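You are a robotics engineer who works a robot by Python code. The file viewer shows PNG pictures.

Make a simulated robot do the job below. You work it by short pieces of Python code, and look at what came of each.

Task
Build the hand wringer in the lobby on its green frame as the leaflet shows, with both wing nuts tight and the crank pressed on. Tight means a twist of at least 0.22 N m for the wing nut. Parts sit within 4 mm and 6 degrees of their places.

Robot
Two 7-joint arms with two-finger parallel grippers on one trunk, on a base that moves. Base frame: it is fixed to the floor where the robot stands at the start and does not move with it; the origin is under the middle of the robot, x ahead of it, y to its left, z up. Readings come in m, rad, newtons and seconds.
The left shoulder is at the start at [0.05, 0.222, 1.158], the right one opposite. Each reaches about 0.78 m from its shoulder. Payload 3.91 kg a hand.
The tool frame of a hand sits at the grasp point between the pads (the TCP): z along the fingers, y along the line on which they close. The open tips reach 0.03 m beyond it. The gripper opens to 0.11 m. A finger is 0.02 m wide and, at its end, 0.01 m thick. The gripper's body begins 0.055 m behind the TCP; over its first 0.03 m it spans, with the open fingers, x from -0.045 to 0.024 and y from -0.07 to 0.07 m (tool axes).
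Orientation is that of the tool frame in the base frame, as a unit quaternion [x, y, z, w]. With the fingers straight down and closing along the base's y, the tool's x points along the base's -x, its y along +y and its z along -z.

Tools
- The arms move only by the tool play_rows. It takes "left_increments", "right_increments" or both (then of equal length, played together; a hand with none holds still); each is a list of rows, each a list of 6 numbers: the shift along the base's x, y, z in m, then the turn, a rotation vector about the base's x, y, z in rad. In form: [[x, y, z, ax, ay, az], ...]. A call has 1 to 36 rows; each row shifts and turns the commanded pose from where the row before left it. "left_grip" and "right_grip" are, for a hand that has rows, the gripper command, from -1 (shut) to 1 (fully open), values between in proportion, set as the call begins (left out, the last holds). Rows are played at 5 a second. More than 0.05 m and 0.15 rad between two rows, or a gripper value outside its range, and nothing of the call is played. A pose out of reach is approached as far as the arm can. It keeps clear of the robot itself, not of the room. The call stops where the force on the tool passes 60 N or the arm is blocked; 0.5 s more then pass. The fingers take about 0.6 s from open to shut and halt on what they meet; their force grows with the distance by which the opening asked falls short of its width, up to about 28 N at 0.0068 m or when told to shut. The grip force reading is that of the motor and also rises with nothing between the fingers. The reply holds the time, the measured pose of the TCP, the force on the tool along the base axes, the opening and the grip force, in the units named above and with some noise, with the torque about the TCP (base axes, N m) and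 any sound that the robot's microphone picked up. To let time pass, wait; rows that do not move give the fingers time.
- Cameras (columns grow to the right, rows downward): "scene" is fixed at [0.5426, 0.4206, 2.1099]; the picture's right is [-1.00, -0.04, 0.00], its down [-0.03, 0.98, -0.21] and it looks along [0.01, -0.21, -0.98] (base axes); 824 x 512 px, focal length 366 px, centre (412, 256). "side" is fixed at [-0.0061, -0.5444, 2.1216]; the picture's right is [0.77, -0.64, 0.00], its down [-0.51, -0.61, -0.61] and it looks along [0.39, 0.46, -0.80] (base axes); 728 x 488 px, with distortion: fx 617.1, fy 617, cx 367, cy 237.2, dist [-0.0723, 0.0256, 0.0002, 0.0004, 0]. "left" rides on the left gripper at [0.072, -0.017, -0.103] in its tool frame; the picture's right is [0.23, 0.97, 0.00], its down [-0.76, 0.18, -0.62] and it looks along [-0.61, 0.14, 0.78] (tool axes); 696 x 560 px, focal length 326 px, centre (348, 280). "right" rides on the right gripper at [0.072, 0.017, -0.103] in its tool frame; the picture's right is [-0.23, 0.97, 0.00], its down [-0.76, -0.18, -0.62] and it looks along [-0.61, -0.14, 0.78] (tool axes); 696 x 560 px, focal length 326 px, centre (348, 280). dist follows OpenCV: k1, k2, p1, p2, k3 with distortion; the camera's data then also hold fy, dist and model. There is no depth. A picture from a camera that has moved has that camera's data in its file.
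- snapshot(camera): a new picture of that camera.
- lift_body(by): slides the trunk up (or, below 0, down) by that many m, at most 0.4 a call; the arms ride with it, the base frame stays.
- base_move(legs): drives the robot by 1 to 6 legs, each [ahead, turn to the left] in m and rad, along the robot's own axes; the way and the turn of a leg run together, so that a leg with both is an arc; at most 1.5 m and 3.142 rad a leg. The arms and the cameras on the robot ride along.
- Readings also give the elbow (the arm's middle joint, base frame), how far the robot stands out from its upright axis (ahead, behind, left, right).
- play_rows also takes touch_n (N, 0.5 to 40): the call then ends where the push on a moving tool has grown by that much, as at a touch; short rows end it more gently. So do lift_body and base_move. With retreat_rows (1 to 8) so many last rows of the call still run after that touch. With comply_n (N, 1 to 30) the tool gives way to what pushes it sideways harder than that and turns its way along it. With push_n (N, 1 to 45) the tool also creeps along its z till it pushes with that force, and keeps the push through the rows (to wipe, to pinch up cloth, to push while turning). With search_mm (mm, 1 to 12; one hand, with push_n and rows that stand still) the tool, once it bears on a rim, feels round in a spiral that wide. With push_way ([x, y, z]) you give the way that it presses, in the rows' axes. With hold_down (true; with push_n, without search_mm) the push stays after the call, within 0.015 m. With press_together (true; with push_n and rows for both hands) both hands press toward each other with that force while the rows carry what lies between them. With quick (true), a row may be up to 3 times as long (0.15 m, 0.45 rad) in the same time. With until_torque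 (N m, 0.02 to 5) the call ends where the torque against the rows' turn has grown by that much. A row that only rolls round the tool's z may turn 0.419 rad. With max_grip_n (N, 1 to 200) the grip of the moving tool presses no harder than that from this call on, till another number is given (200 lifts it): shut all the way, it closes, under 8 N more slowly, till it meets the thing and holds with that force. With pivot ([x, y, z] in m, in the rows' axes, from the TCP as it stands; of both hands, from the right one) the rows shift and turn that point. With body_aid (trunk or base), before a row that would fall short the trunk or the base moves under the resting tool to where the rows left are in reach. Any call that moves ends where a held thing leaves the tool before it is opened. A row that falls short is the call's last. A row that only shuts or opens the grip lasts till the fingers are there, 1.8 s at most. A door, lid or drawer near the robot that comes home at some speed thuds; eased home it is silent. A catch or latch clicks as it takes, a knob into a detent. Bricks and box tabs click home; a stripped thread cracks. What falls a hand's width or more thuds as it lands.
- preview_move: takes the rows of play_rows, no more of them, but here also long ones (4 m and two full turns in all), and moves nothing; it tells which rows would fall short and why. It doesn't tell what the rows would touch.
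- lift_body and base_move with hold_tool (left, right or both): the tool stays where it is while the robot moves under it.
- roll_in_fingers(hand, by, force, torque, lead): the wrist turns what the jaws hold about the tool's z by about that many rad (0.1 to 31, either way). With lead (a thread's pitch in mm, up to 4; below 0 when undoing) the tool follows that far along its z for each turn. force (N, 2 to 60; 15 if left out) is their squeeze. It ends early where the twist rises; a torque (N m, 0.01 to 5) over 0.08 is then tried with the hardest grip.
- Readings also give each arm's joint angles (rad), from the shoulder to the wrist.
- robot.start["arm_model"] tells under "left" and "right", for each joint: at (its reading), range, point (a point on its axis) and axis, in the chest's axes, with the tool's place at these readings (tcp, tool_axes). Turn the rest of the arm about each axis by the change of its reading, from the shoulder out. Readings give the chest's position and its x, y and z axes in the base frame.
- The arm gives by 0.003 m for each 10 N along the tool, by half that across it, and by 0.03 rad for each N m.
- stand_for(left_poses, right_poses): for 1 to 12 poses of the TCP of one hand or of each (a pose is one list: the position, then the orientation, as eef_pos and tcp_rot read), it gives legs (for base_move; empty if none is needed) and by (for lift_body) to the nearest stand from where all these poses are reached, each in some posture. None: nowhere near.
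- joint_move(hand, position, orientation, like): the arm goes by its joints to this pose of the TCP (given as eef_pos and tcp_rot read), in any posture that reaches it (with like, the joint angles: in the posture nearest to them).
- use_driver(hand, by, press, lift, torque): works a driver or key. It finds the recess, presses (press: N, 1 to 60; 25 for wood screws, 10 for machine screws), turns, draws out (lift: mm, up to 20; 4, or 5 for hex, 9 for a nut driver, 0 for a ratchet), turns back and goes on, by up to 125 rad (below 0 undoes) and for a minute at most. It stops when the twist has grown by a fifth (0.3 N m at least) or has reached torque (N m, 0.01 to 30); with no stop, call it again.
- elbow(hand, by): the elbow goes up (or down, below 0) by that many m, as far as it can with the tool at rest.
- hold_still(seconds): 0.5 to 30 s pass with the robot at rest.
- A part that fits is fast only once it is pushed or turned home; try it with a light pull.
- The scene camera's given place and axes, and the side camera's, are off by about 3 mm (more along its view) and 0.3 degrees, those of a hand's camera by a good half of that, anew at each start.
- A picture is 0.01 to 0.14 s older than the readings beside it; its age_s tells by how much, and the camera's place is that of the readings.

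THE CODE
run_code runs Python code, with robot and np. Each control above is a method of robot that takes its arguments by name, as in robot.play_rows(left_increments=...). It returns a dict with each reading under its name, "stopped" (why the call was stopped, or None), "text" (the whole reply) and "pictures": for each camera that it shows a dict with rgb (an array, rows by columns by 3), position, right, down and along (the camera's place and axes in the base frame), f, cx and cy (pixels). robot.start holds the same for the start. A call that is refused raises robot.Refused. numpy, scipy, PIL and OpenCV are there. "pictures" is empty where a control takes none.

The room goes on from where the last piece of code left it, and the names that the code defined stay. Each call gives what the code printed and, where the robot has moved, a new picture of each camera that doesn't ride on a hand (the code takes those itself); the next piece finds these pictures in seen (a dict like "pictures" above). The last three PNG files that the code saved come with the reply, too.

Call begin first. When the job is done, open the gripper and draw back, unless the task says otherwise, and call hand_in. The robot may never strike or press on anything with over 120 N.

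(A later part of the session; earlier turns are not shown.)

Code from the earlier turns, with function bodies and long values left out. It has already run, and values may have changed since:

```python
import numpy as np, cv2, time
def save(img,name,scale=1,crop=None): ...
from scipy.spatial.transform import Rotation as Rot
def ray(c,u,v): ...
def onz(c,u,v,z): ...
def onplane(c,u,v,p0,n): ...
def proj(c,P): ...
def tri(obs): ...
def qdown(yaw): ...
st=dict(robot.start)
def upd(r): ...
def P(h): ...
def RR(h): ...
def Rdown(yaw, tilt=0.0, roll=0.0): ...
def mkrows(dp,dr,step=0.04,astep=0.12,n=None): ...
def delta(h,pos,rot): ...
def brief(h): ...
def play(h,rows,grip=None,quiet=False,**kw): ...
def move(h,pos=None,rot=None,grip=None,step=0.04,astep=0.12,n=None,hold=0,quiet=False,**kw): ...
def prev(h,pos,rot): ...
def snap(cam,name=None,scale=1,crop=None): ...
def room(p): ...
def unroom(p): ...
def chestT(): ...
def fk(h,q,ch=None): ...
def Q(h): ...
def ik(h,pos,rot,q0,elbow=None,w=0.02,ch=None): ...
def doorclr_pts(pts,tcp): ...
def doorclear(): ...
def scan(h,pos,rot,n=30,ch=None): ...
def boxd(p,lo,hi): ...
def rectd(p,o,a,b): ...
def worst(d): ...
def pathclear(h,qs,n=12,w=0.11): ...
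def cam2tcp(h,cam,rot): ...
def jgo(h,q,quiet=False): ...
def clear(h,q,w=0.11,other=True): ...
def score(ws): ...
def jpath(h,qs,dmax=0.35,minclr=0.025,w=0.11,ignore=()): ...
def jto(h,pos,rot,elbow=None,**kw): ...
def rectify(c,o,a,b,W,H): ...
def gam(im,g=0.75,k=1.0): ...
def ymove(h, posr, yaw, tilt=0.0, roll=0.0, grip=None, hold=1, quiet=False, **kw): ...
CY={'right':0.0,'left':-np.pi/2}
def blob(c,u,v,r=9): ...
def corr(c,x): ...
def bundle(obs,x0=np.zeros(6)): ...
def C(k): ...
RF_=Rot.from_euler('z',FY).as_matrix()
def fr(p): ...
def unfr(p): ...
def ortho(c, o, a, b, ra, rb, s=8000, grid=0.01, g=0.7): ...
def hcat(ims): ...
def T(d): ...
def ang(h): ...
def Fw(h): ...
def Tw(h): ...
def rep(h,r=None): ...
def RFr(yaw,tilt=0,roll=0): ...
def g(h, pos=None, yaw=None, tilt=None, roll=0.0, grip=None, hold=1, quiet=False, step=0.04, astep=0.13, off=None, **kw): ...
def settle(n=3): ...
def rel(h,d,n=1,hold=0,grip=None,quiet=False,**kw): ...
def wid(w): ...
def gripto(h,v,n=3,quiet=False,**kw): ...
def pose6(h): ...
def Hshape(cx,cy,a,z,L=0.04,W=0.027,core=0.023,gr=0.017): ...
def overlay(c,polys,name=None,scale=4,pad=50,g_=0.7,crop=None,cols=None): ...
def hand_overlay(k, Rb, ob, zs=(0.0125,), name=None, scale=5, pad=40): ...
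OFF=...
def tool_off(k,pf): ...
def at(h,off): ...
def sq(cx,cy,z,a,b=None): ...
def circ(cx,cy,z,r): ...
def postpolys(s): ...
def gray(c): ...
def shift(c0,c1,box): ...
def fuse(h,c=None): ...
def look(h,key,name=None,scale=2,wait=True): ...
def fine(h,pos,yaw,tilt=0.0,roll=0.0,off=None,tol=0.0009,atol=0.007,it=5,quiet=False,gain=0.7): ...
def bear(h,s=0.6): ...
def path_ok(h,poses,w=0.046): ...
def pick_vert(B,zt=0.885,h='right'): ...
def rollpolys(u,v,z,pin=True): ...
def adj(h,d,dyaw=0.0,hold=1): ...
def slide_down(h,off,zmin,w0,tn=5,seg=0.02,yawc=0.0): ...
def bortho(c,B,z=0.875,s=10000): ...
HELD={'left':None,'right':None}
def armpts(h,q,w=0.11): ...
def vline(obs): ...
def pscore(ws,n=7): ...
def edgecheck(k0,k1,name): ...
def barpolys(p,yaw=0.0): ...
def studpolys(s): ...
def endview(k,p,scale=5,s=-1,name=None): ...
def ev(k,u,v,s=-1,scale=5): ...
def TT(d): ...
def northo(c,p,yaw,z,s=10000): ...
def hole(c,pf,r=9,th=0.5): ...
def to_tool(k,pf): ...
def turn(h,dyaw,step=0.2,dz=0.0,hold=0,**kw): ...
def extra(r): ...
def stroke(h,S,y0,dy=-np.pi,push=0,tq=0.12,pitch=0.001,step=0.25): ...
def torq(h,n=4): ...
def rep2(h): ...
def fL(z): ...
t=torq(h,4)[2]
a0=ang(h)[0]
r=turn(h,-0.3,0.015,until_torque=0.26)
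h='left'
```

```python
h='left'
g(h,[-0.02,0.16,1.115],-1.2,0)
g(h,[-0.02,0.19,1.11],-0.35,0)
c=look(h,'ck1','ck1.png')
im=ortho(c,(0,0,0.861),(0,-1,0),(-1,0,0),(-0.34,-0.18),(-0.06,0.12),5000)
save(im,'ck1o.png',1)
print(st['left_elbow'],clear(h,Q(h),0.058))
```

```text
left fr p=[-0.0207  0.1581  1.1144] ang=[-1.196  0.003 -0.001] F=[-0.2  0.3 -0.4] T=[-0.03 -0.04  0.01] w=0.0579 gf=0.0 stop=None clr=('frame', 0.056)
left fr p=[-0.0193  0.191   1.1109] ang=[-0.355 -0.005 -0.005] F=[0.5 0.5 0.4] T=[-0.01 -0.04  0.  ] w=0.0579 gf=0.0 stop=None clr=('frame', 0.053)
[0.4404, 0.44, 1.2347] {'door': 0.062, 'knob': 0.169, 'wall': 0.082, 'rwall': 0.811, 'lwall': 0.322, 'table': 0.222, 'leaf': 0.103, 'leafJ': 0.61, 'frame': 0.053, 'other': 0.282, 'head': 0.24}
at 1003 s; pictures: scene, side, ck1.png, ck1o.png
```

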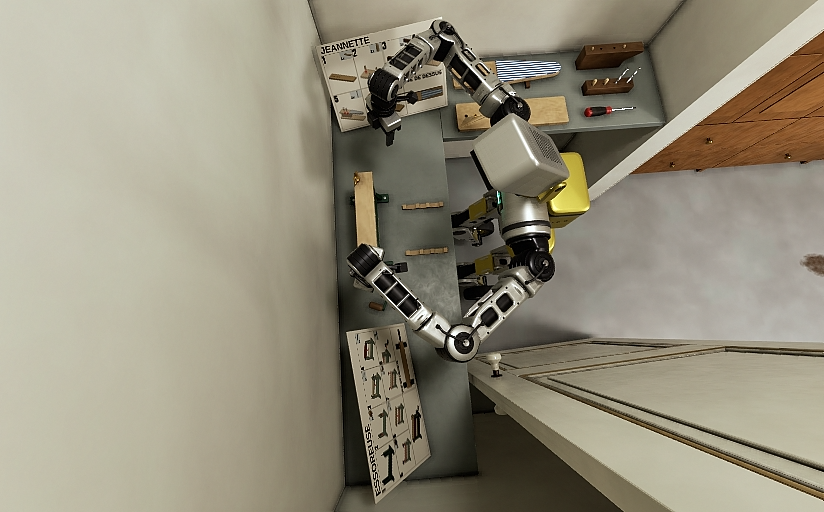

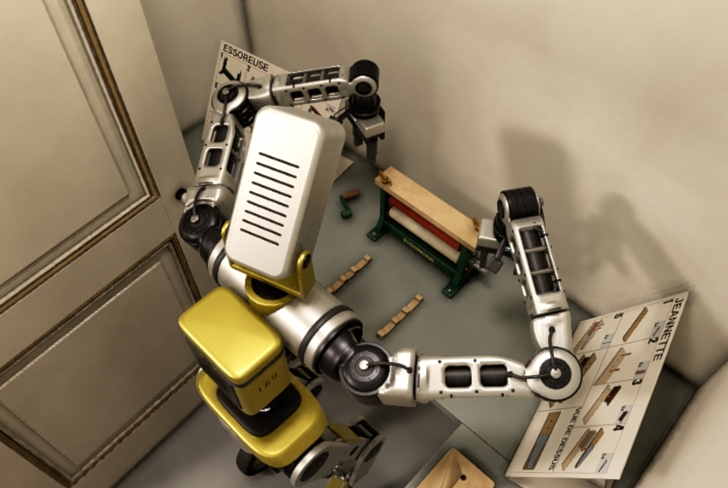

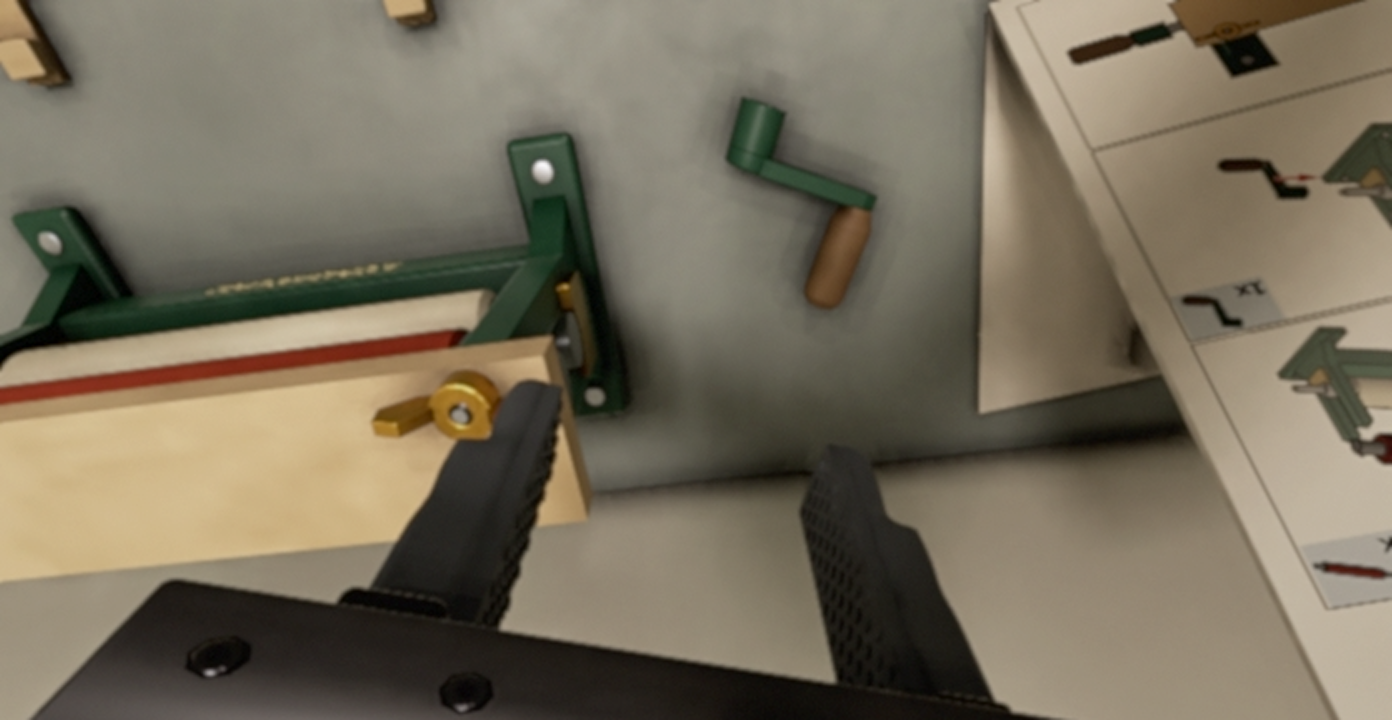

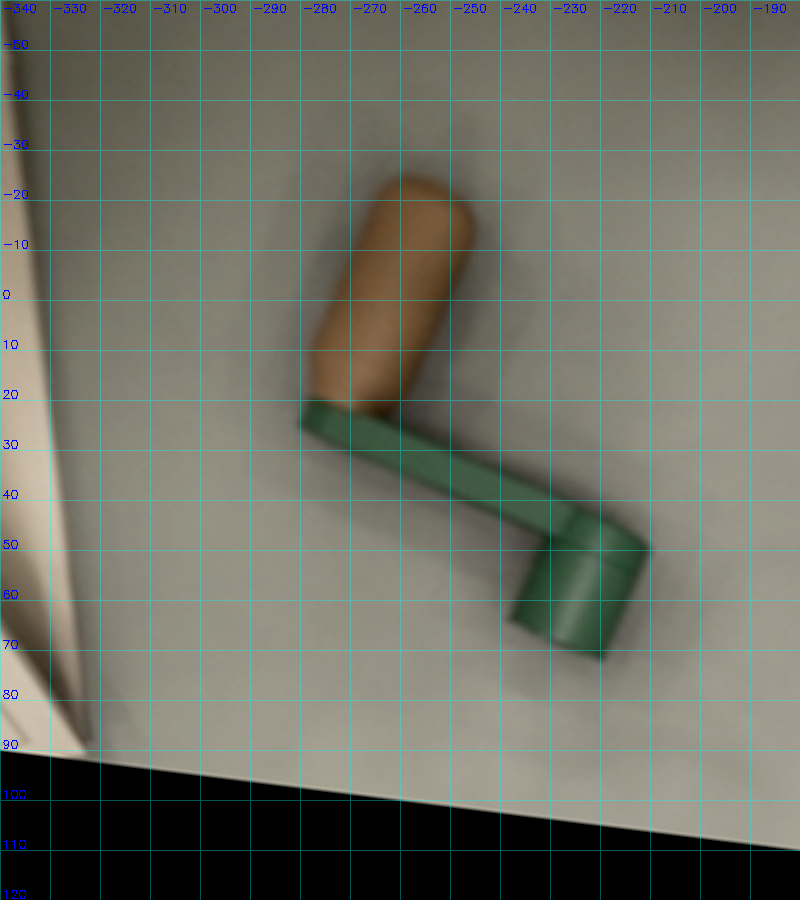

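```python
h='left'
A=np.array([np.cos(np.radians(157)),np.sin(np.radians(157)),0]); B=np.array([np.cos(np.radians(67)),np.sin(np.radians(67)),0])
HO=np.array([-0.0679,0.2285,0.8605])
def tr(h,pos,yaw,tilt,roll=0,off=OFF,w=0.04,q=None,el=None):
    R=RFr(yaw,tilt,roll); p=unfr(pos)-R.apply(off)
    q,ep,er,pts=ik(h,p,R,Q(h) if q is None else q,elbow=el)
    return q,ep,er,pts,clear(h,q,w)
for name,pos in (('hub',HO-0.006*A),('handle',HO-0.047*A+0.055*B)):
  for tilt in (0,-0.15):
    for roll in (0,0.1):
      for dz in (0.15,0.07,0):
        q,ep,er,pts,d=tr(h,pos+[0,0,dz],-0.40,tilt,roll)
        print(name,tilt,roll,dz,round(ep,4),np.round(q,2),{k:d[k] for k in('door','knob','leaf','frame')},np.round(pts[3],3))
```

```text
hub 0 0 0.15 0.0 [ 1.78  0.93 -1.63  1.84  1.72 -1.64  0.52] {'door': 0.001, 'knob': 0.132, 'leaf': 0.066, 'frame': 0.061} [0.399 0.484 1.196]
hub 0 0 0.07 0.0 [ 1.64  0.93 -1.72  1.86  1.58 -1.47  0.53] {'door': 0.002, 'knob': 0.11, 'leaf': 0.044, 'frame': 0.021} [0.401 0.486 1.167]
hub 0 0 0 0.0 [ 1.51  0.9  -1.79  1.81  1.47 -1.33  0.53] {'door': 0.009, 'knob': 0.09, 'leaf': 0.026, 'frame': 0.021} [0.407 0.481 1.14 ]
hub 0 0.1 0.15 0.0 [ 1.8   0.89 -1.66  1.87  1.65 -1.67  0.58] {'door': 0.01, 'knob': 0.138, 'leaf': 0.075, 'frame': 0.054} [0.406 0.478 1.201]
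hub 0 0.1 0.07 0.0 [ 1.66  0.9  -1.74  1.89  1.51 -1.51  0.61] {'door': 0.012, 'knob': 0.117, 'leaf': 0.054, 'frame': 0.017} [0.41 0.48 1.17]
hub 0 0.1 0 0.0 [ 1.53  0.87 -1.81  1.85  1.38 -1.37  0.62] {'door': 0.02, 'knob': 0.097, 'leaf': 0.035, 'frame': 0.017} [0.416 0.475 1.142]
hub -0.15 0 0.15 0.0 [ 1.78  0.83 -1.66  1.71  1.79 -1.75  0.49] {'door': 0.029, 'knob': 0.141, 'leaf': 0.064, 'frame': 0.051} [0.421 0.467 1.199]
hub -0.15 0 0.07 0.0 [ 1.64  0.84 -1.73  1.72  1.67 -1.59  0.49] {'door': 0.03, 'knob': 0.122, 'leaf': 0.043, 'frame': 0.011} [0.424 0.469 1.168]
hub -0.15 0 0 0.0 [ 1.52  0.81 -1.79  1.68  1.57 -1.45  0.48] {'door': 0.038, 'knob': 0.104, 'leaf': 0.032, 'frame': 0.011} [0.43  0.464 1.14 ]
hub -0.15 0.1 0.15 0.0 [ 1.8   0.8  -1.68  1.74  1.73 -1.78  0.53] {'door': 0.037, 'knob': 0.147, 'leaf': 0.074, 'frame': 0.044} [0.427 0.461 1.205]
hub -0.15 0.1 0.07 0.0 [ 1.66  0.8  -1.76  1.76  1.6  -1.62  0.55] {'door': 0.04, 'knob': 0.129, 'leaf': 0.053, 'frame': 0.006} [0.431 0.462 1.173]
hub -0.15 0.1 0 0.0 [ 1.54  0.77 -1.82  1.71  1.5  -1.48  0.55] {'door': 0.048, 'knob': 0.112, 'leaf': 0.04, 'frame': 0.006} [0.438 0.457 1.143]
handle 0 0 0.15 0.0 [ 1.76  0.86 -1.65  1.54  1.69 -1.64  0.29] {'door': 0.022, 'knob': 0.137, 'leaf': 0.016, 'frame': 0.078} [0.416 0.472 1.195]
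handle 0 0 0.07 0.0 [ 1.63  0.87 -1.71  1.56  1.61 -1.47  0.3 ] {'door': 0.022, 'knob': 0.117, 'leaf': 0.002, 'frame': 0.049} [0.417 0.474 1.166]
handle 0 0 0 0.0 [ 1.51  0.84 -1.77  1.52  1.54 -1.33  0.3 ] {'door': 0.029, 'knob': 0.099, 'leaf': 0.019, 'frame': 0.049} [0.423 0.469 1.139]
handle 0 0.1 0.15 0.0 [ 1.79  0.84 -1.68  1.59  1.62 -1.66  0.35] {'door': 0.027, 'knob': 0.141, 'leaf': 0.026, 'frame': 0.068} [0.419 0.469 1.2  ]
handle 0 0.1 0.07 0.0 [ 1.65  0.84 -1.75  1.61  1.53 -1.49  0.38] {'door': 0.028, 'knob': 0.123, 'leaf': 0.007, 'frame': 0.041} [0.422 0.47  1.17 ]
handle 0 0.1 0 0.0 [ 1.53  0.82 -1.8   1.57  1.45 -1.35  0.39] {'door': 0.036, 'knob': 0.105, 'leaf': 0.027, 'frame': 0.041} [0.428 0.465 1.143]
handle -0.15 0 0.15 0.0 [ 1.76  0.75 -1.67  1.39  1.74 -1.77  0.25] {'door': 0.053, 'knob': 0.148, 'leaf': 0.013, 'frame': 0.07} [0.439 0.452 1.198]
handle -0.15 0 0.07 0.0 [ 1.63  0.76 -1.73  1.41  1.67 -1.61  0.25] {'door': 0.053, 'knob': 0.13, 'leaf': 0.013, 'frame': 0.044} [0.441 0.454 1.167]
handle -0.15 0 0 0.0 [ 1.51  0.73 -1.77  1.36  1.61 -1.47  0.24] {'door': 0.061, 'knob': 0.115, 'leaf': 0.023, 'frame': 0.044} [0.446 0.448 1.137]
handle -0.15 0.1 0.15 0.0 [ 1.79  0.74 -1.71  1.44  1.68 -1.77  0.29] {'door': 0.057, 'knob': 0.152, 'leaf': 0.023, 'frame': 0.061} [0.442 0.448 1.203]
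handle -0.15 0.1 0.07 0.0 [ 1.65  0.74 -1.76  1.46  1.6  -1.61  0.31] {'door': 0.058, 'knob': 0.135, 'leaf': 0.017, 'frame': 0.037} [0.445 0.45  1.171]
handle -0.15 0.1 0 0.0 [ 1.53  0.71 -1.81  1.41  1.53 -1.47  0.31] {'door': 0.067, 'knob': 0.121, 'leaf': 0.039, 'frame': 0.037} [0.451 0.444 1.142]
at 1003 s; pictures: none, as the robot has not moved
```

```python
def Rright(Av,Bv,beta,high=True):
    Av=RF_@np.array(Av,float); Bv=RF_@np.array(Bv,float)
    z=np.cos(beta)*Av+np.sin(beta)*Bv; x=(np.sin(beta)*Av-np.cos(beta)*Bv)*(1 if high else -1); y=np.cross(z,x)
    return Rot.from_matrix(np.c_[x,y,z])
h='right'
for high in (True,False):
  for beta in (0.5,0.7,0.9):
    R=Rright([0,1,0],[0,0,-1],beta,high)
    for v in (-0.215,-0.172):
      p=unfr([0,v,0.931])-R.apply([0,0,0.02])
      out=scan(h,p,R,n=14)
      seen_=[]
      for _,q,el in out:
        key=(q[4]>0,q[5]>0)
        if key in seen_: continue
        seen_.append(key)
      # nearest to present family
      q0=Q(h).copy(); q0[6]=-1.6 if high else 1.5
      q,ep,er,pts=ik(h,p,R,q0)
      d=clear(h,q,0.021,other=False)
      print(high,beta,v,round(ep,4),round(er,3),np.round(q,2),{k:d[k] for k in('wall','table','leafJ','frame')},seen_)
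```

```text
True 0.5 -0.215 0.0 0.0 [ 1.79  0.82 -2.44  1.26  0.1   1.12 -2.04] {'wall': 0.049, 'table': 0.064, 'leafJ': 0.059, 'frame': 0.054} [(np.True_, np.False_), (np.False_, np.True_), (np.False_, np.False_), (np.True_, np.True_)]
True 0.5 -0.172 0.0 0.0 [ 1.8   0.76 -2.44  1.34  0.14  1.01 -2.03] {'wall': 0.05, 'table': 0.064, 'leafJ': 0.095, 'frame': 0.011} [(np.True_, np.False_), (np.False_, np.True_), (np.False_, np.False_)]
True 0.7 -0.215 0.0 0.0 [ 1.93  0.78 -2.54  1.35 -0.04  1.   -1.9 ] {'wall': 0.049, 'table': 0.064, 'leafJ': 0.096, 'frame': 0.054} [(np.False_, np.False_), (np.False_, np.True_), (np.True_, np.False_), (np.True_, np.True_)]
True 0.7 -0.172 0.0 0.0 [ 1.95  0.71 -2.54  1.42  0.01  0.9  -1.88] {'wall': 0.05, 'table': 0.064, 'leafJ': 0.133, 'frame': 0.011} [(np.False_, np.False_), (np.True_, np.False_), (np.False_, np.True_)]
True 0.9 -0.215 0.094 0.429 [ 1.99  0.81 -2.54  2.    1.03 -0.13 -2.97] {'wall': 0.124, 'table': 0.017, 'leafJ': 0.147, 'frame': -0.012} [(np.False_, np.True_), (np.True_, np.False_), (np.False_, np.False_)]
True 0.9 -0.172 0.0814 0.381 [ 2.01  0.72 -2.54  2.    1.12 -0.12 -2.97] {'wall': 0.124, 'table': 0.025, 'leafJ': 0.169, 'frame': -0.012} [(np.False_, np.False_), (np.True_, np.False_), (np.False_, np.True_), (np.True_, np.True_)]
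False 0.5 -0.215 0.0 0.0 [ 0.91  0.88 -0.91  1.26  2.21 -1.36 -1.47] {'wall': 0.049, 'table': 0.045, 'leafJ': 0.051, 'frame': 0.054} [(np.True_, np.True_), (np.True_, np.False_), (np.False_, np.True_)]
False 0.5 -0.172 0.0 0.0 [ 0.91  0.84 -0.93  1.34  2.17 -1.27 -1.39] {'wall': 0.05, 'table': 0.045, 'leafJ': 0.054, 'frame': 0.011} [(np.True_, np.True_), (np.False_, np.True_), (np.True_, np.False_), (np.False_, np.False_)]
False 0.7 -0.215 0.0 0.0 [ 0.98  0.89 -0.93  1.35  2.02 -1.37 -1.31] {'wall': 0.049, 'table': 0.064, 'leafJ': 0.054, 'frame': 0.054} [(np.False_, np.True_), (np.True_, np.False_), (np.False_, np.False_), (np.True_, np.True_)]
False 0.7 -0.172 0.0 0.0 [ 1.    0.84 -0.98  1.42  1.99 -1.29 -1.22] {'wall': 0.05, 'table': 0.064, 'leafJ': 0.06, 'frame': 0.011} [(np.False_, np.True_), (np.True_, np.False_), (np.False_, np.False_)]
False 0.9 -0.215 0.0 0.0 [ 1.14  0.91 -1.11  1.43  1.91 -1.36 -1.18] {'wall': 0.049, 'table': 0.064, 'leafJ': 0.064, 'frame': 0.054} [(np.False_, np.True_), (np.False_, np.False_), (np.True_, np.True_)]
False 0.9 -0.172 0.0 0.0 [ 1.15  0.84 -1.13  1.48  1.86 -1.31 -1.07] {'wall': 0.05, 'table': 0.064, 'leafJ': 0.071, 'frame': 0.011} [(np.True_, np.False_), (np.True_, np.True_), (np.False_, np.True_)]
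at 1003 s; pictures: none, as the robot has not moved
```

```python
def pairclr(ql,qr,wl=0.021,wr=0.045):
    pl,rl=armpts('left',ql,wl); pr,rr=armpts('right',qr,wr)
    D=np.linalg.norm(pl[:,None]-pr[None],axis=2)-rl[:,None]-rr[None]
    i,j=np.unravel_index(D.argmin(),D.shape); return round(float(D.min()),3),int(i),int(j)
def Rleft(Av,Bv,tilt=-0.15,roll=0.05):
    # crank flat with A at yaw+pi, B at yaw+pi/2 ; generalised
    Av=np.array(Av,float);Bv=np.array(Bv,float)
    M=RF_@np.c_[Av,Bv,np.cross(Av,Bv)]; M0=RF_@np.c_[[-1,0,0],[0,1,0],[0,0,-1]]
    return Rot.from_matrix(M@M0.T)*RFr(0,tilt,roll)
def bestik(h,p,R,seeds):
    best=None
    for q0 in seeds:
        q,ep,er,pts=ik(h,p,R,np.array(q0,float))
        if ep<0.002 and er<0.02:
            if best is None or np.abs(q-q0)[:6].sum()<best[0]: best=(np.abs(q-q0)[:6].sum(),q)
    return None if best is None else best[1]
SR_=[[1.4,0.9,-1.2,1.6,1.9,-1.4,x] for x in(-2.2,-0.7,0.7,2.2)]
SL_=[[1.7,0.6,-1.5,1.6,1.7,-1.6,x] for x in(-1.5,0,1.5)]
for high in (True,False):
    R=Rright([0,1,0],[0,0,-1],0.7,high); q=bestik('right',unfr([0,-0.172,0.931])-R.apply([0,0,0.02]),R,SR_)
    print('insert',high,np.round(q,2),worst(clear('right',q,0.02,False)))
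for hub in ([-0.13,-0.02,0.98],[-0.13,0.04,0.98]):
  for ad in (90,115,140):
    for th in (0,0.35):
      a=np.radians(ad); Av=np.array([np.cos(a),np.sin(a),0]); Bv=np.array([np.sin(a),-np.cos(a),0])*np.cos(th)+np.array([0,0,-np.sin(th)])
      RL=Rleft(Av,Bv); pl=unfr(np.array(hub)-0.038*Av+0.055*Bv)-RL.apply([0,0,0.023]); ql=bestik('left',pl,RL,SL_)
      s=f'{hub} {ad} {th} L '+(str(np.round(ql,1))+str(worst(clear('left',ql,0.02,False))) if ql is not None else 'None')
      print(s)
      for high in (True,False):
        R=Rright(Av,Bv,0.7,high); qr=bestik('right',unfr(hub)-R.apply([0,0,0.02]),R,SR_)
        if qr is not None and ql is not None: print('     R',high,np.round(qr,1),worst(clear('right',qr,0.045,False)),pairclr(ql,qr))
```

```text
insert True [ 1.1   0.88 -1.14  1.42  2.08 -1.22  1.89] ('frame', 0.011)
insert False [ 1.08  0.87 -1.11  1.42  2.07 -1.23 -1.25] ('frame', 0.011)
[-0.13, -0.02, 0.98] 90 0 L [ 1.7 -0.  -1.6  1.4  1.6 -1.7 -0.2]('frame', 0.011)
     R True [ 0.7  1.  -1.5  2.4  2.2  0.5  0.2] ('leafJ', 0.034) (0.007, 26, 28)
     R False [ 0.3  0.9 -1.1  2.4  2.5  0.4  2.9] ('leafJ', 0.037) (0.02, 26, 29)
[-0.13, -0.02, 0.98] 90 0.35 L [ 1.6 -0.1 -1.5  1.   1.7 -1.9 -0.4]('frame', -0.018)
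     R True [ 1.   1.  -1.6  2.5  2.8  0.6  0.1] ('leafJ', 0.047) (0.007, 26, 28)
     R False [ 0.8  1.  -1.3  2.5 -0.1 -0.6 -0.2] ('leafJ', 0.036) (0.02, 26, 29)
[-0.13, -0.02, 0.98] 115 0 L [ 1.7  0.  -1.6  1.4  1.7 -1.7  0.2]('frame', 0.001)
     R True [ 0.3  0.8 -0.7  2.1  2.1 -0.4  0.3] ('leafJ', 0.04) (0.007, 26, 28)
     R False [ 0.3  0.8 -0.7  2.1  2.1 -0.5 -2.8] ('frame', 0.029) (0.02, 26, 29)
[-0.13, -0.02, 0.98] 115 0.35 L [ 1.6  0.1 -1.5  1.1  1.8 -1.8 -0. ]('frame', -0.018)
     R True [ 0.8  1.  -1.2  2.2  1.9 -0.3  1. ] ('leafJ', 0.038) (0.007, 26, 28)
     R False [ 0.8  1.  -1.2  2.2  1.9 -0.3 -2.1] ('frame', 0.033) (0.02, 26, 29)
[-0.13, -0.02, 0.98] 140 0 L [ 1.7  0.1 -1.6  1.4  1.7 -1.7  0.6]('frame', 0.005)
     R True [ 0.9  0.8 -1.3  1.8  2.8 -0.9 -0.2] ('frame', 0.019) (0.007, 26, 28)
     R False [ 0.9  0.9 -1.3  1.8  2.8 -0.9  3. ] ('frame', -0.028) (0.02, 26, 29)
[-0.13, -0.02, 0.98] 140 0.35 L [ 1.6  0.3 -1.5  1.3  1.9 -1.6  0.4]('frame', -0.018)
     R True [ 0.9  0.9 -1.2  1.9  2.4 -0.9  0.5] ('frame', 0.015) (0.007, 26, 28)
     R False [ 0.8  0.8 -1.   1.9  2.3 -1.  -2.6] ('frame', -0.028) (0.02, 26, 29)
[-0.13, 0.04, 0.98] 90 0 L [ 1.7  0.2 -1.6  1.6  1.6 -1.7 -0.2]('frame', 0.011)
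     R True [ 0.5  0.7 -1.3  2.3  2.5  0.5 -0.3] ('table', 0.028) (0.007, 26, 28)
     R False [ 0.4  0.7 -1.2  2.3  2.6  0.5  2.7] ('table', 0.024) (0.02, 26, 29)
[-0.13, 0.04, 0.98] 90 0.35 L [ 1.5  0.1 -1.5  1.3  1.8 -1.9 -0.4]('frame', -0.018)
     R True [ 1.2  0.7 -1.8  2.4 -0.3 -0.8 -3. ] ('head', 0.043) (0.007, 26, 28)
     R False [ 0.9  0.7 -1.5  2.4 -0.2 -0.8 -0.1] ('head', 0.043) (0.02, 26, 29)
[-0.13, 0.04, 0.98] 115 0 L [ 1.7  0.2 -1.6  1.6  1.7 -1.7  0.2]('frame', 0.002)
     R True [ 0.5  0.7 -1.   2.1  1.9 -0.2  0.5] ('table', 0.041) (0.007, 26, 28)
     R False [ 0.5  0.7 -1.   2.1  1.8 -0.3 -2.5] ('frame', 0.027) (0.02, 26, 29)
[-0.13, 0.04, 0.98] 115 0.35 L [ 1.6  0.2 -1.6  1.3  1.9 -1.8 -0.1]('frame', -0.018)
     R True [ 0.8  0.8 -1.2  2.2  1.3 -0.3  1.6] ('leafJ', 0.052) (0.007, 26, 28)
     R False [ 0.9  0.8 -1.3  2.2  1.3 -0.3 -1.5] ('frame', 0.031) (0.02, 26, 29)
[-0.13, 0.04, 0.98] 140 0 L [ 1.7  0.3 -1.6  1.6  1.7 -1.7  0.5]('frame', 0.005)
     R True [ 0.8  0.7 -1.2  1.8  2.6 -0.7 -0. ] ('frame', 0.009) (0.007, 26, 28)
     R False [ 0.5  0.5 -0.8  1.8  2.2 -1.  -2.9] ('frame', -0.028) (0.02, 26, 29)
[-0.13, 0.04, 0.98] 140 0.35 L [ 1.6  0.4 -1.5  1.5  1.9 -1.6  0.3]('frame', -0.018)
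     R True [ 1.   0.7 -1.2  1.8  2.3 -0.8  0.6] ('frame', 0.004) (0.007, 26, 28)
     R False [ 0.8  0.6 -1.1  1.8  2.1 -0.9 -2.5] ('frame', -0.028) (0.02, 26, 29)
at 1003 s; pictures: none, as the robot has not moved
```

```python
for beta in (0.8,0.95):
  R=Rright([0,1,0],[0,0,-1],beta,True); q=bestik('right',unfr([0,-0.172,0.931])-R.apply([0,0,0.02]),R,SR_)
  print('insert',beta,np.round(q,2),clear('right',q,0.02,False))
  for hub in ([-0.16,0.0,1.02],[-0.16,0.04,1.04]):
    for ad in (120,135):
      for th in (0,0.25):
        a=np.radians(ad); Av=np.array([np.cos(a),np.sin(a),0]); Bv=np.array([np.sin(a),-np.cos(a),0])*np.cos(th)+np.array([0,0,-np.sin(th)])
        RL=Rleft(Av,Bv,-0.12,0.03); pl=unfr(np.array(hub)-0.030*Av+0.055*Bv)-RL.apply([0,0,0.023]); ql=bestik('left',pl,RL,SL_)
        R=Rright(Av,Bv,beta,True); qr=bestik('right',unfr(hub)-R.apply([0,0,0.02]),R,[[1.1,0.85,-1.3,1.9,2.1,-0.8,0.8]])
        if qr is not None and ql is not None: print(hub,ad,th,'L',np.round(ql,1),worst(clear('left',ql,0.02,False)),'R',np.round(qr,1),worst(clear('right',qr,0.045,False)),pairclr(ql,qr))
```

```text
insert 0.8 [ 1.16  0.87 -1.19  1.45  2.   -1.24  1.97] {'door': 0.697, 'knob': 0.641, 'wall': 0.05, 'rwall': 0.184, 'lwall': 0.941, 'table': 0.064, 'leaf': 0.484, 'leafJ': 0.068, 'frame': 0.011, 'head': 0.273}
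[-0.16, 0.0, 1.02] 120 0 L [ 1.7  0.2 -1.5  1.6  1.7 -1.8  0.4] ('frame', 0.036) R [ 0.6  1.  -1.1  2.3  2.  -0.1  0.6] ('leafJ', 0.031) (0.018, 26, 28)
[-0.16, 0.0, 1.02] 120 0.25 L [ 1.7  0.2 -1.5  1.5  1.9 -1.7  0.2] ('frame', 0.03) R [ 0.7  1.  -1.   2.4  1.3 -0.4  1.5] ('leafJ', 0.034) (0.018, 26, 28)
[-0.16, 0.0, 1.02] 135 0 L [ 1.7  0.3 -1.5  1.6  1.8 -1.8  0.6] ('frame', 0.041) R [ 0.6  0.9 -0.9  2.1  2.3 -0.6  0.3] ('leafJ', 0.035) (0.018, 26, 28)
[-0.16, 0.0, 1.02] 135 0.25 L [ 1.7  0.3 -1.5  1.6  1.9 -1.7  0.5] ('frame', 0.033) R [ 0.9  0.9 -1.2  2.2  2.2 -0.5  0.7] ('leafJ', 0.044) (0.018, 26, 28)
[-0.16, 0.04, 1.04] 120 0 L [ 1.7  0.3 -1.5  1.7  1.8 -1.8  0.3] ('frame', 0.038) R [ 0.4  0.7 -0.8  2.3  1.2 -0.4  1.3] ('table', 0.03) (0.018, 26, 28)
[-0.16, 0.04, 1.04] 120 0.25 L [ 1.7  0.4 -1.5  1.6  1.9 -1.8  0.2] ('frame', 0.037) R [ 0.6  0.7 -0.8  2.4  1.1 -0.6  1.7] ('table', 0.039) (0.018, 26, 28)
[-0.16, 0.04, 1.04] 135 0 L [ 1.7  0.4 -1.5  1.7  1.8 -1.8  0.6] ('frame', 0.043) R [ 0.7  0.8 -1.   2.2  2.2 -0.4  0.5] ('leafJ', 0.049) (0.018, 26, 28)
[-0.16, 0.04, 1.04] 135 0.25 L [ 1.7  0.5 -1.5  1.6  2.  -1.7  0.4] ('frame', 0.041) R [ 1.   0.8 -1.3  2.2  2.  -0.4  0.9] ('leafJ', 0.063) (0.018, 26, 28)
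insert 0.95 [ 1.24  0.85 -1.25  1.49  1.88 -1.28  2.1 ] {'door': 0.696, 'knob': 0.641, 'wall': 0.05, 'rwall': 0.189, 'lwall': 0.94, 'table': 0.064, 'leaf': 0.484, 'leafJ': 0.077, 'frame': 0.011, 'head': 0.271}
[-0.16, 0.0, 1.02] 120 0 L [ 1.7  0.2 -1.5  1.6  1.7 -1.8  0.4] ('frame', 0.036) R [ 1.   1.  -1.6  2.4  2.2  0.3  0.4] ('head', 0.038) (0.026, 26, 28)
[-0.16, 0.0, 1.02] 120 0.25 L [ 1.7  0.2 -1.5  1.5  1.9 -1.7  0.2] ('frame', 0.03) R [ 0.3  0.7 -0.6  2.5  0.9 -0.7  1.7] ('table', 0.043) (0.026, 26, 28)
[-0.16, 0.0, 1.02] 135 0 L [ 1.7  0.3 -1.5  1.6  1.8 -1.8  0.6] ('frame', 0.041) R [ 0.5  0.9 -0.9  2.2  2.2 -0.3  0.4] ('leafJ', 0.032) (0.026, 26, 28)
[-0.16, 0.0, 1.02] 135 0.25 L [ 1.7  0.3 -1.5  1.6  1.9 -1.7  0.5] ('frame', 0.033) R [ 1.   1.  -1.4  2.3  1.9 -0.3  1. ] ('leafJ', 0.048) (0.026, 26, 28)
[-0.16, 0.04, 1.04] 120 0 L [ 1.7  0.3 -1.5  1.7  1.8 -1.8  0.3] ('frame', 0.038) R [ 1.2  0.8 -1.7  2.4  2.5  0.5  0.2] ('head', 0.037) (0.026, 26, 28)
[-0.16, 0.04, 1.04] 120 0.25 L [ 1.7  0.4 -1.5  1.6  1.9 -1.8  0.2] ('frame', 0.037) R [ 0.4  0.5 -0.7  2.5  0.8 -0.9  1.8] ('table', 0.004) (0.026, 26, 28)
[-0.16, 0.04, 1.04] 135 0 L [ 1.7  0.4 -1.5  1.7  1.8 -1.8  0.6] ('frame', 0.043) R [ 0.9  0.9 -1.3  2.3  1.9 -0.1  0.7] ('leafJ', 0.048) (0.026, 26, 28)
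[-0.16, 0.04, 1.04] 135 0.25 L [ 1.7  0.5 -1.5  1.6  2.  -1.7  0.4] ('frame', 0.041) R [ 0.9  0.8 -1.1  2.3  1.4 -0.5  1.5] ('leafJ', 0.053) (0.026, 26, 28)
at 1003 s; pictures: none, as the robot has not moved
```

```python
h='right'
BETA=0.8
RI=Rright([0,1,0],[0,0,-1],BETA,True)
OH=np.array([0,0,0.02])
q1=ik(h,unfr([-0.02,-0.235,1.0])-RI.apply(OH),RI,np.array([1.45,0.9,-1.35,1.5,1.9,-1.45,1.9]))[0]
print(q1,clear(h,q1,0.058))
ok=jpath(h,[q1],w=0.058)
CY[h]=-np.pi/2
print(ang(h),fr(P(h)),st['right_elbow'])
c=look(h,'pin1','pin1.png')
```

```text
[ 1.3466  1.0585 -1.2718  1.4985  2.1661 -1.3604  1.9366] {'door': 0.702, 'knob': 0.648, 'wall': 0.069, 'rwall': 0.15, 'lwall': 0.995, 'table': 0.133, 'leaf': 0.55, 'leafJ': 0.068, 'frame': 0.074, 'other': 0.357, 'head': 0.299}
plan 5 steps, least clearance ('frame', 0.041)
right: p=[ 0.7113 -0.1771  1.0168] ypr=[-1.4541  0.7699  0.0014] F=[-0.1  0.5 -0.1] T=[-0.02 -0.03  0.02] w=0.0578 gf=0.0 elb=[ 0.4693 -0.4385  1.1251] stop=None [ 1.326  1.058 -1.244  1.499  2.154 -1.368  1.943] ('leafJ', 0.067)
[-1.5724 -0.7699  0.0014] [-0.0202 -0.251   1.0168] [0.4693, -0.4385, 1.1251]
at 1009 s; pictures: scene, side, pin1.png
```

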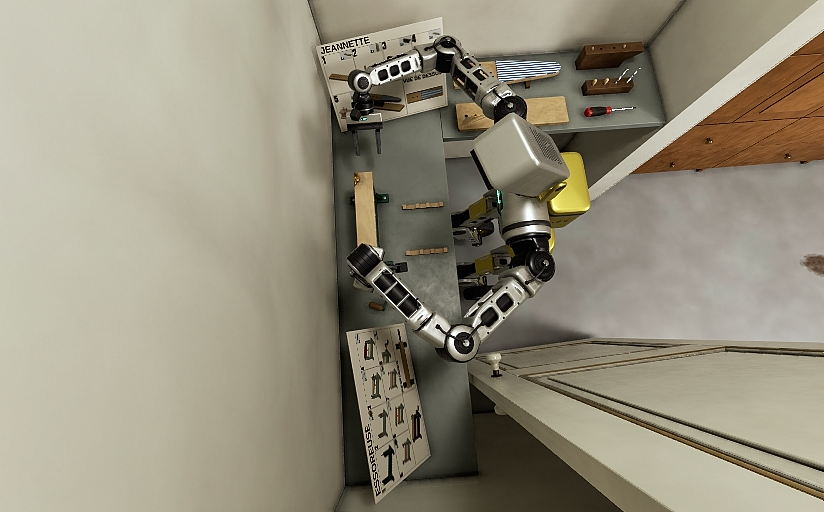

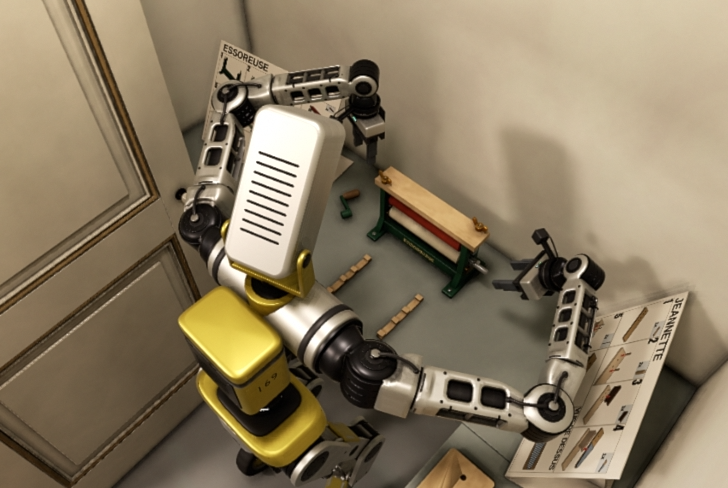

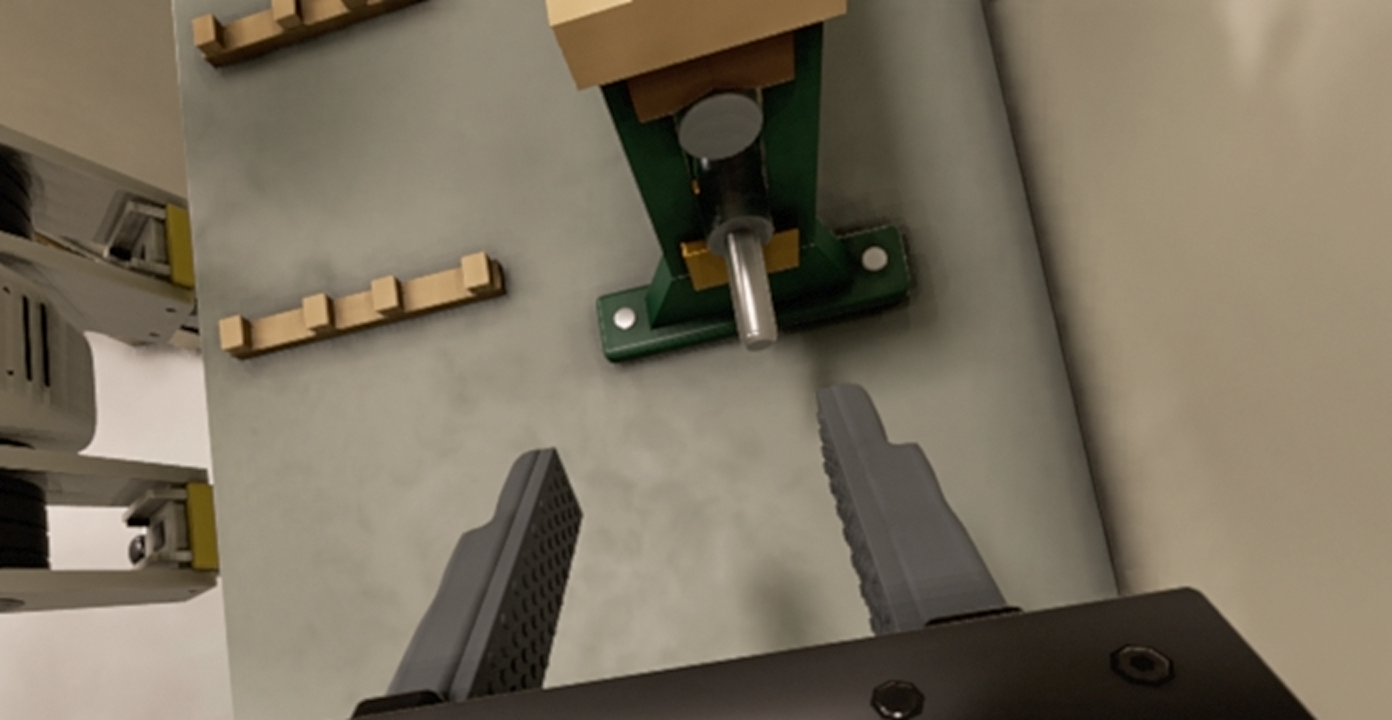

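```python
h='right'
TI=-(np.pi/2-BETA)
g(h,[0.0,-0.235,0.931],-np.pi/2,TI,off=OH)
c=look(h,'pin2','pin2.png')
g(h,[-0.09,-0.235,0.931],-np.pi/2-0.2,TI,off=OH)
c=look(h,'pin3','pin3.png')
g(h,[0.0,-0.30,0.915],-np.pi/2,TI,off=OH) if False else None
print(st['right_elbow'],Q(h))
ims=[]
for k in ('pin1','pin2','pin3'):
    c=C(k); u,v=proj(c,unfr([0,-0.165,0.931])); u=int(u);v=int(v)
    x0=max(u-50,0); y0=max(v-50,0)
    im=cv2.resize(gam(c['rgb'][y0:y0+100,x0:x0+100],0.7),None,fx=5,fy=5,interpolation=cv2.INTER_CUBIC)
    for pf in ([0,-0.141,0.931],[0,-0.180,0.931]):
        a,b=proj(c,unfr(pf)); cv2.drawMarker(im,(int((a-x0)*5),int((b-y0)*5)),(0,255,255),cv2.MARKER_CROSS,10,1)
    ims.append(im); print(k,x0,y0)
save(hcat(ims),'pins.png',1)
```

```text
right fr p=[-0.0024 -0.247   0.9429] ang=[-1.57  -0.773 -0.001] F=[-0.5  0.5 -0.5] T=[-0.   -0.01 -0.02] w=0.0578 gf=0.1 stop=None clr=('wall', 0.05)
right fr p=[-0.0945 -0.2492  0.9485] ang=[-1.778 -0.772 -0.006] F=[-0.5  0.3  0.2] T=[ 0.02 -0.01  0.01] w=0.0578 gf=0.1 stop=None clr=('leafJ', 0.06)
[0.3938, -0.4807, 1.122] [ 1.068  1.342 -1.257  1.915  2.072 -0.97   2.079]
pin1 326 101
pin2 276 40
pin3 433 0
at 1012 s; pictures: scene, side, pin2.png, pin3.png, pins.png
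```

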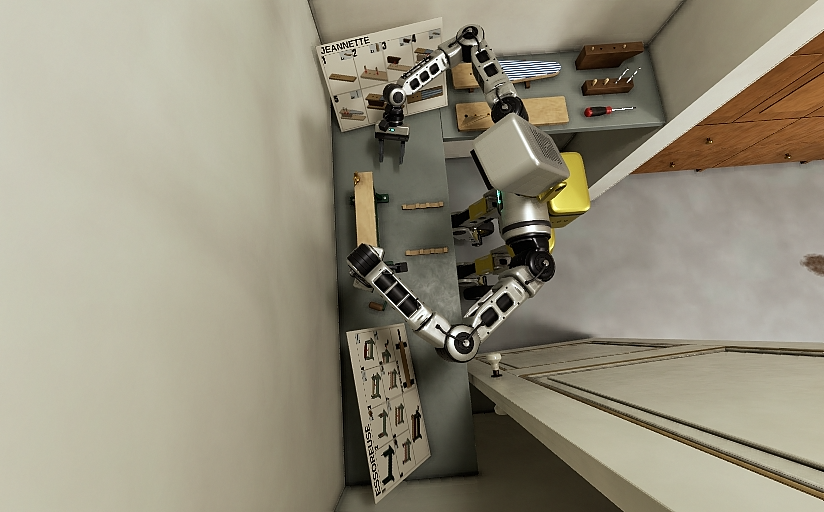

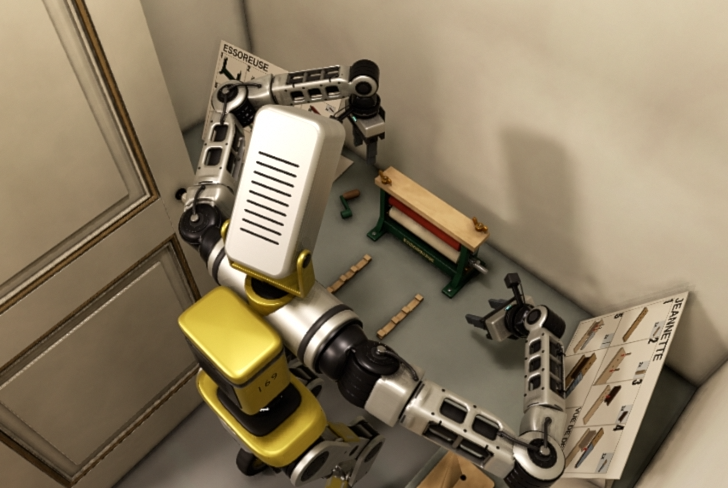

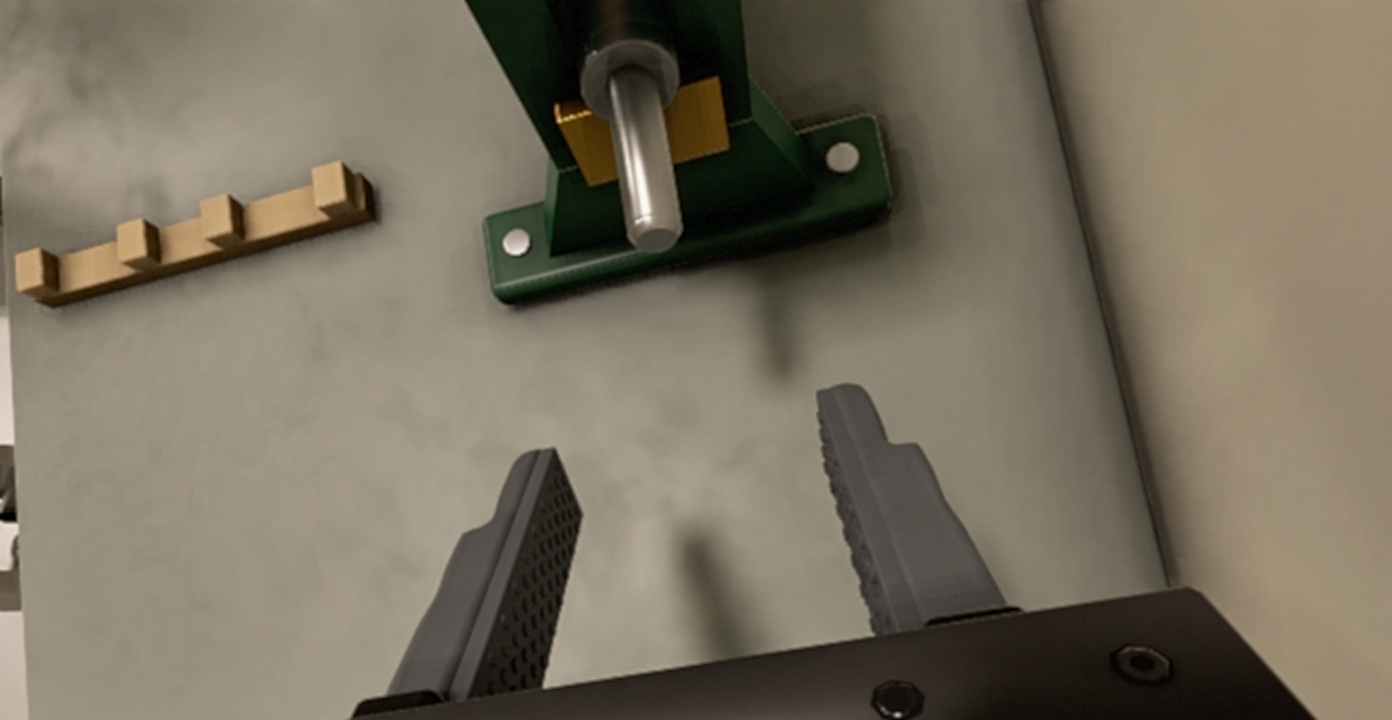

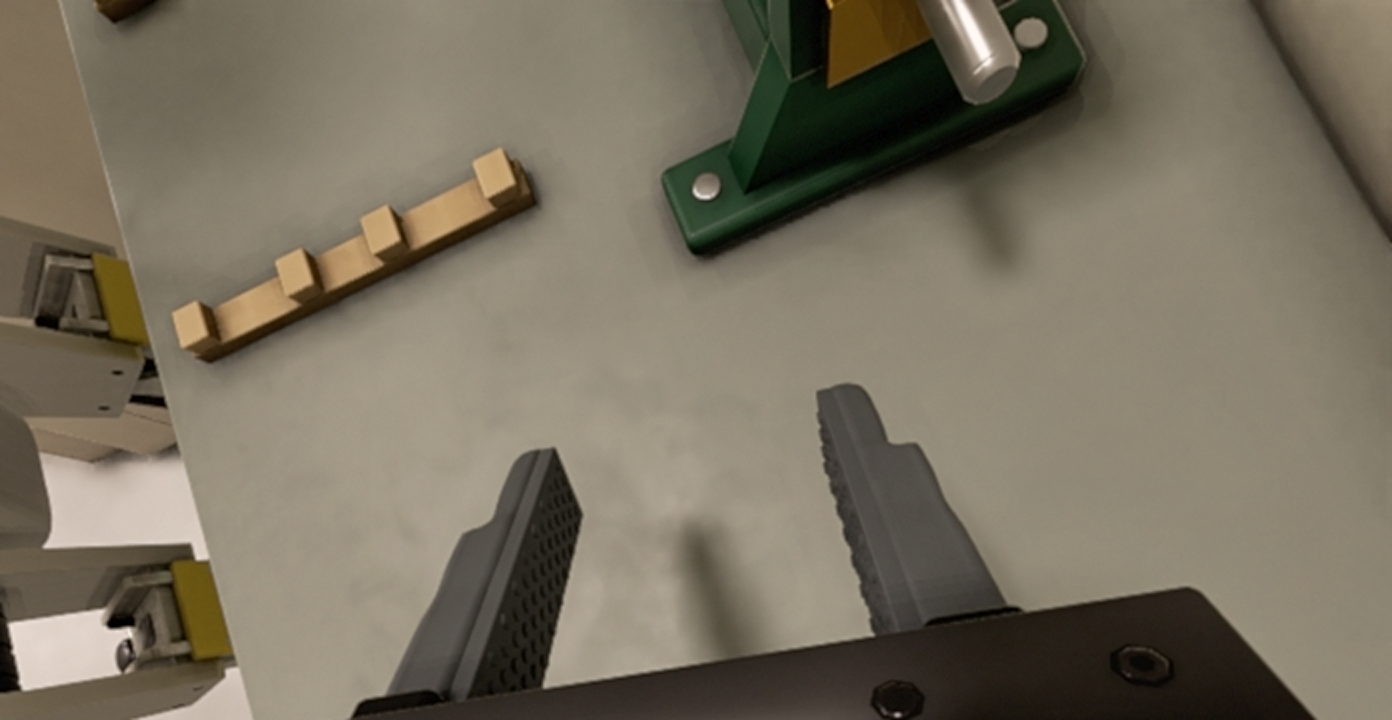

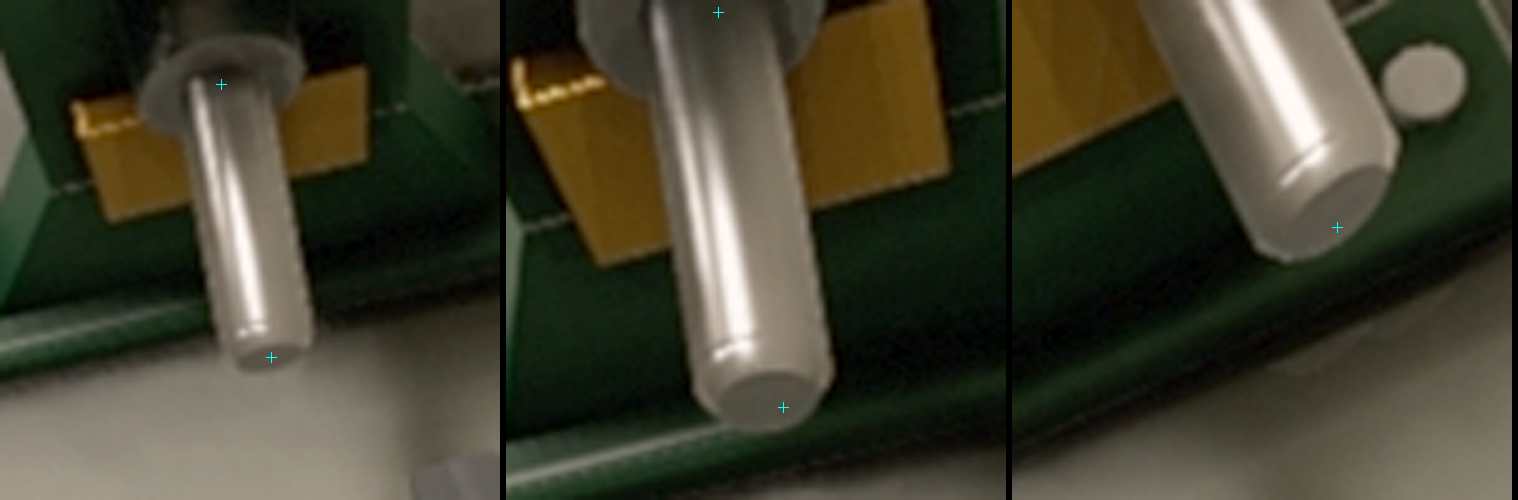

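```python
obs=[(C('pin1'),326+270/5,101+358/5),(C('pin2'),276+(768-506)/5,40+401/5),(C('pin3'),433+(1332-1012)/5,213/5)]
p,e=tri(obs); print(fr(p),e)
p2,e=tri([(C('pin1'),326+222/5,101+84/5),(C('pin2'),630/2,80/2)]); print(fr(p2),e)
PT=fr(p)
# leaflet from the left camera
c=look('left','lf',None)
im=cv2.rotate(gam(c['rgb'][0:330,470:696],0.8),cv2.ROTATE_180)
save(im,'lf.png',4)
```

```text
[-0.0008 -0.1803  0.9329] [[-0.9, -0.5], [0.7, -0.1], [0.9, 0.7]]
[-0.0003 -0.1448  0.9372] [[-0.4, 0.4], [0.5, -0.6]]
at 1012 s; pictures: scene, side, lf.png
```

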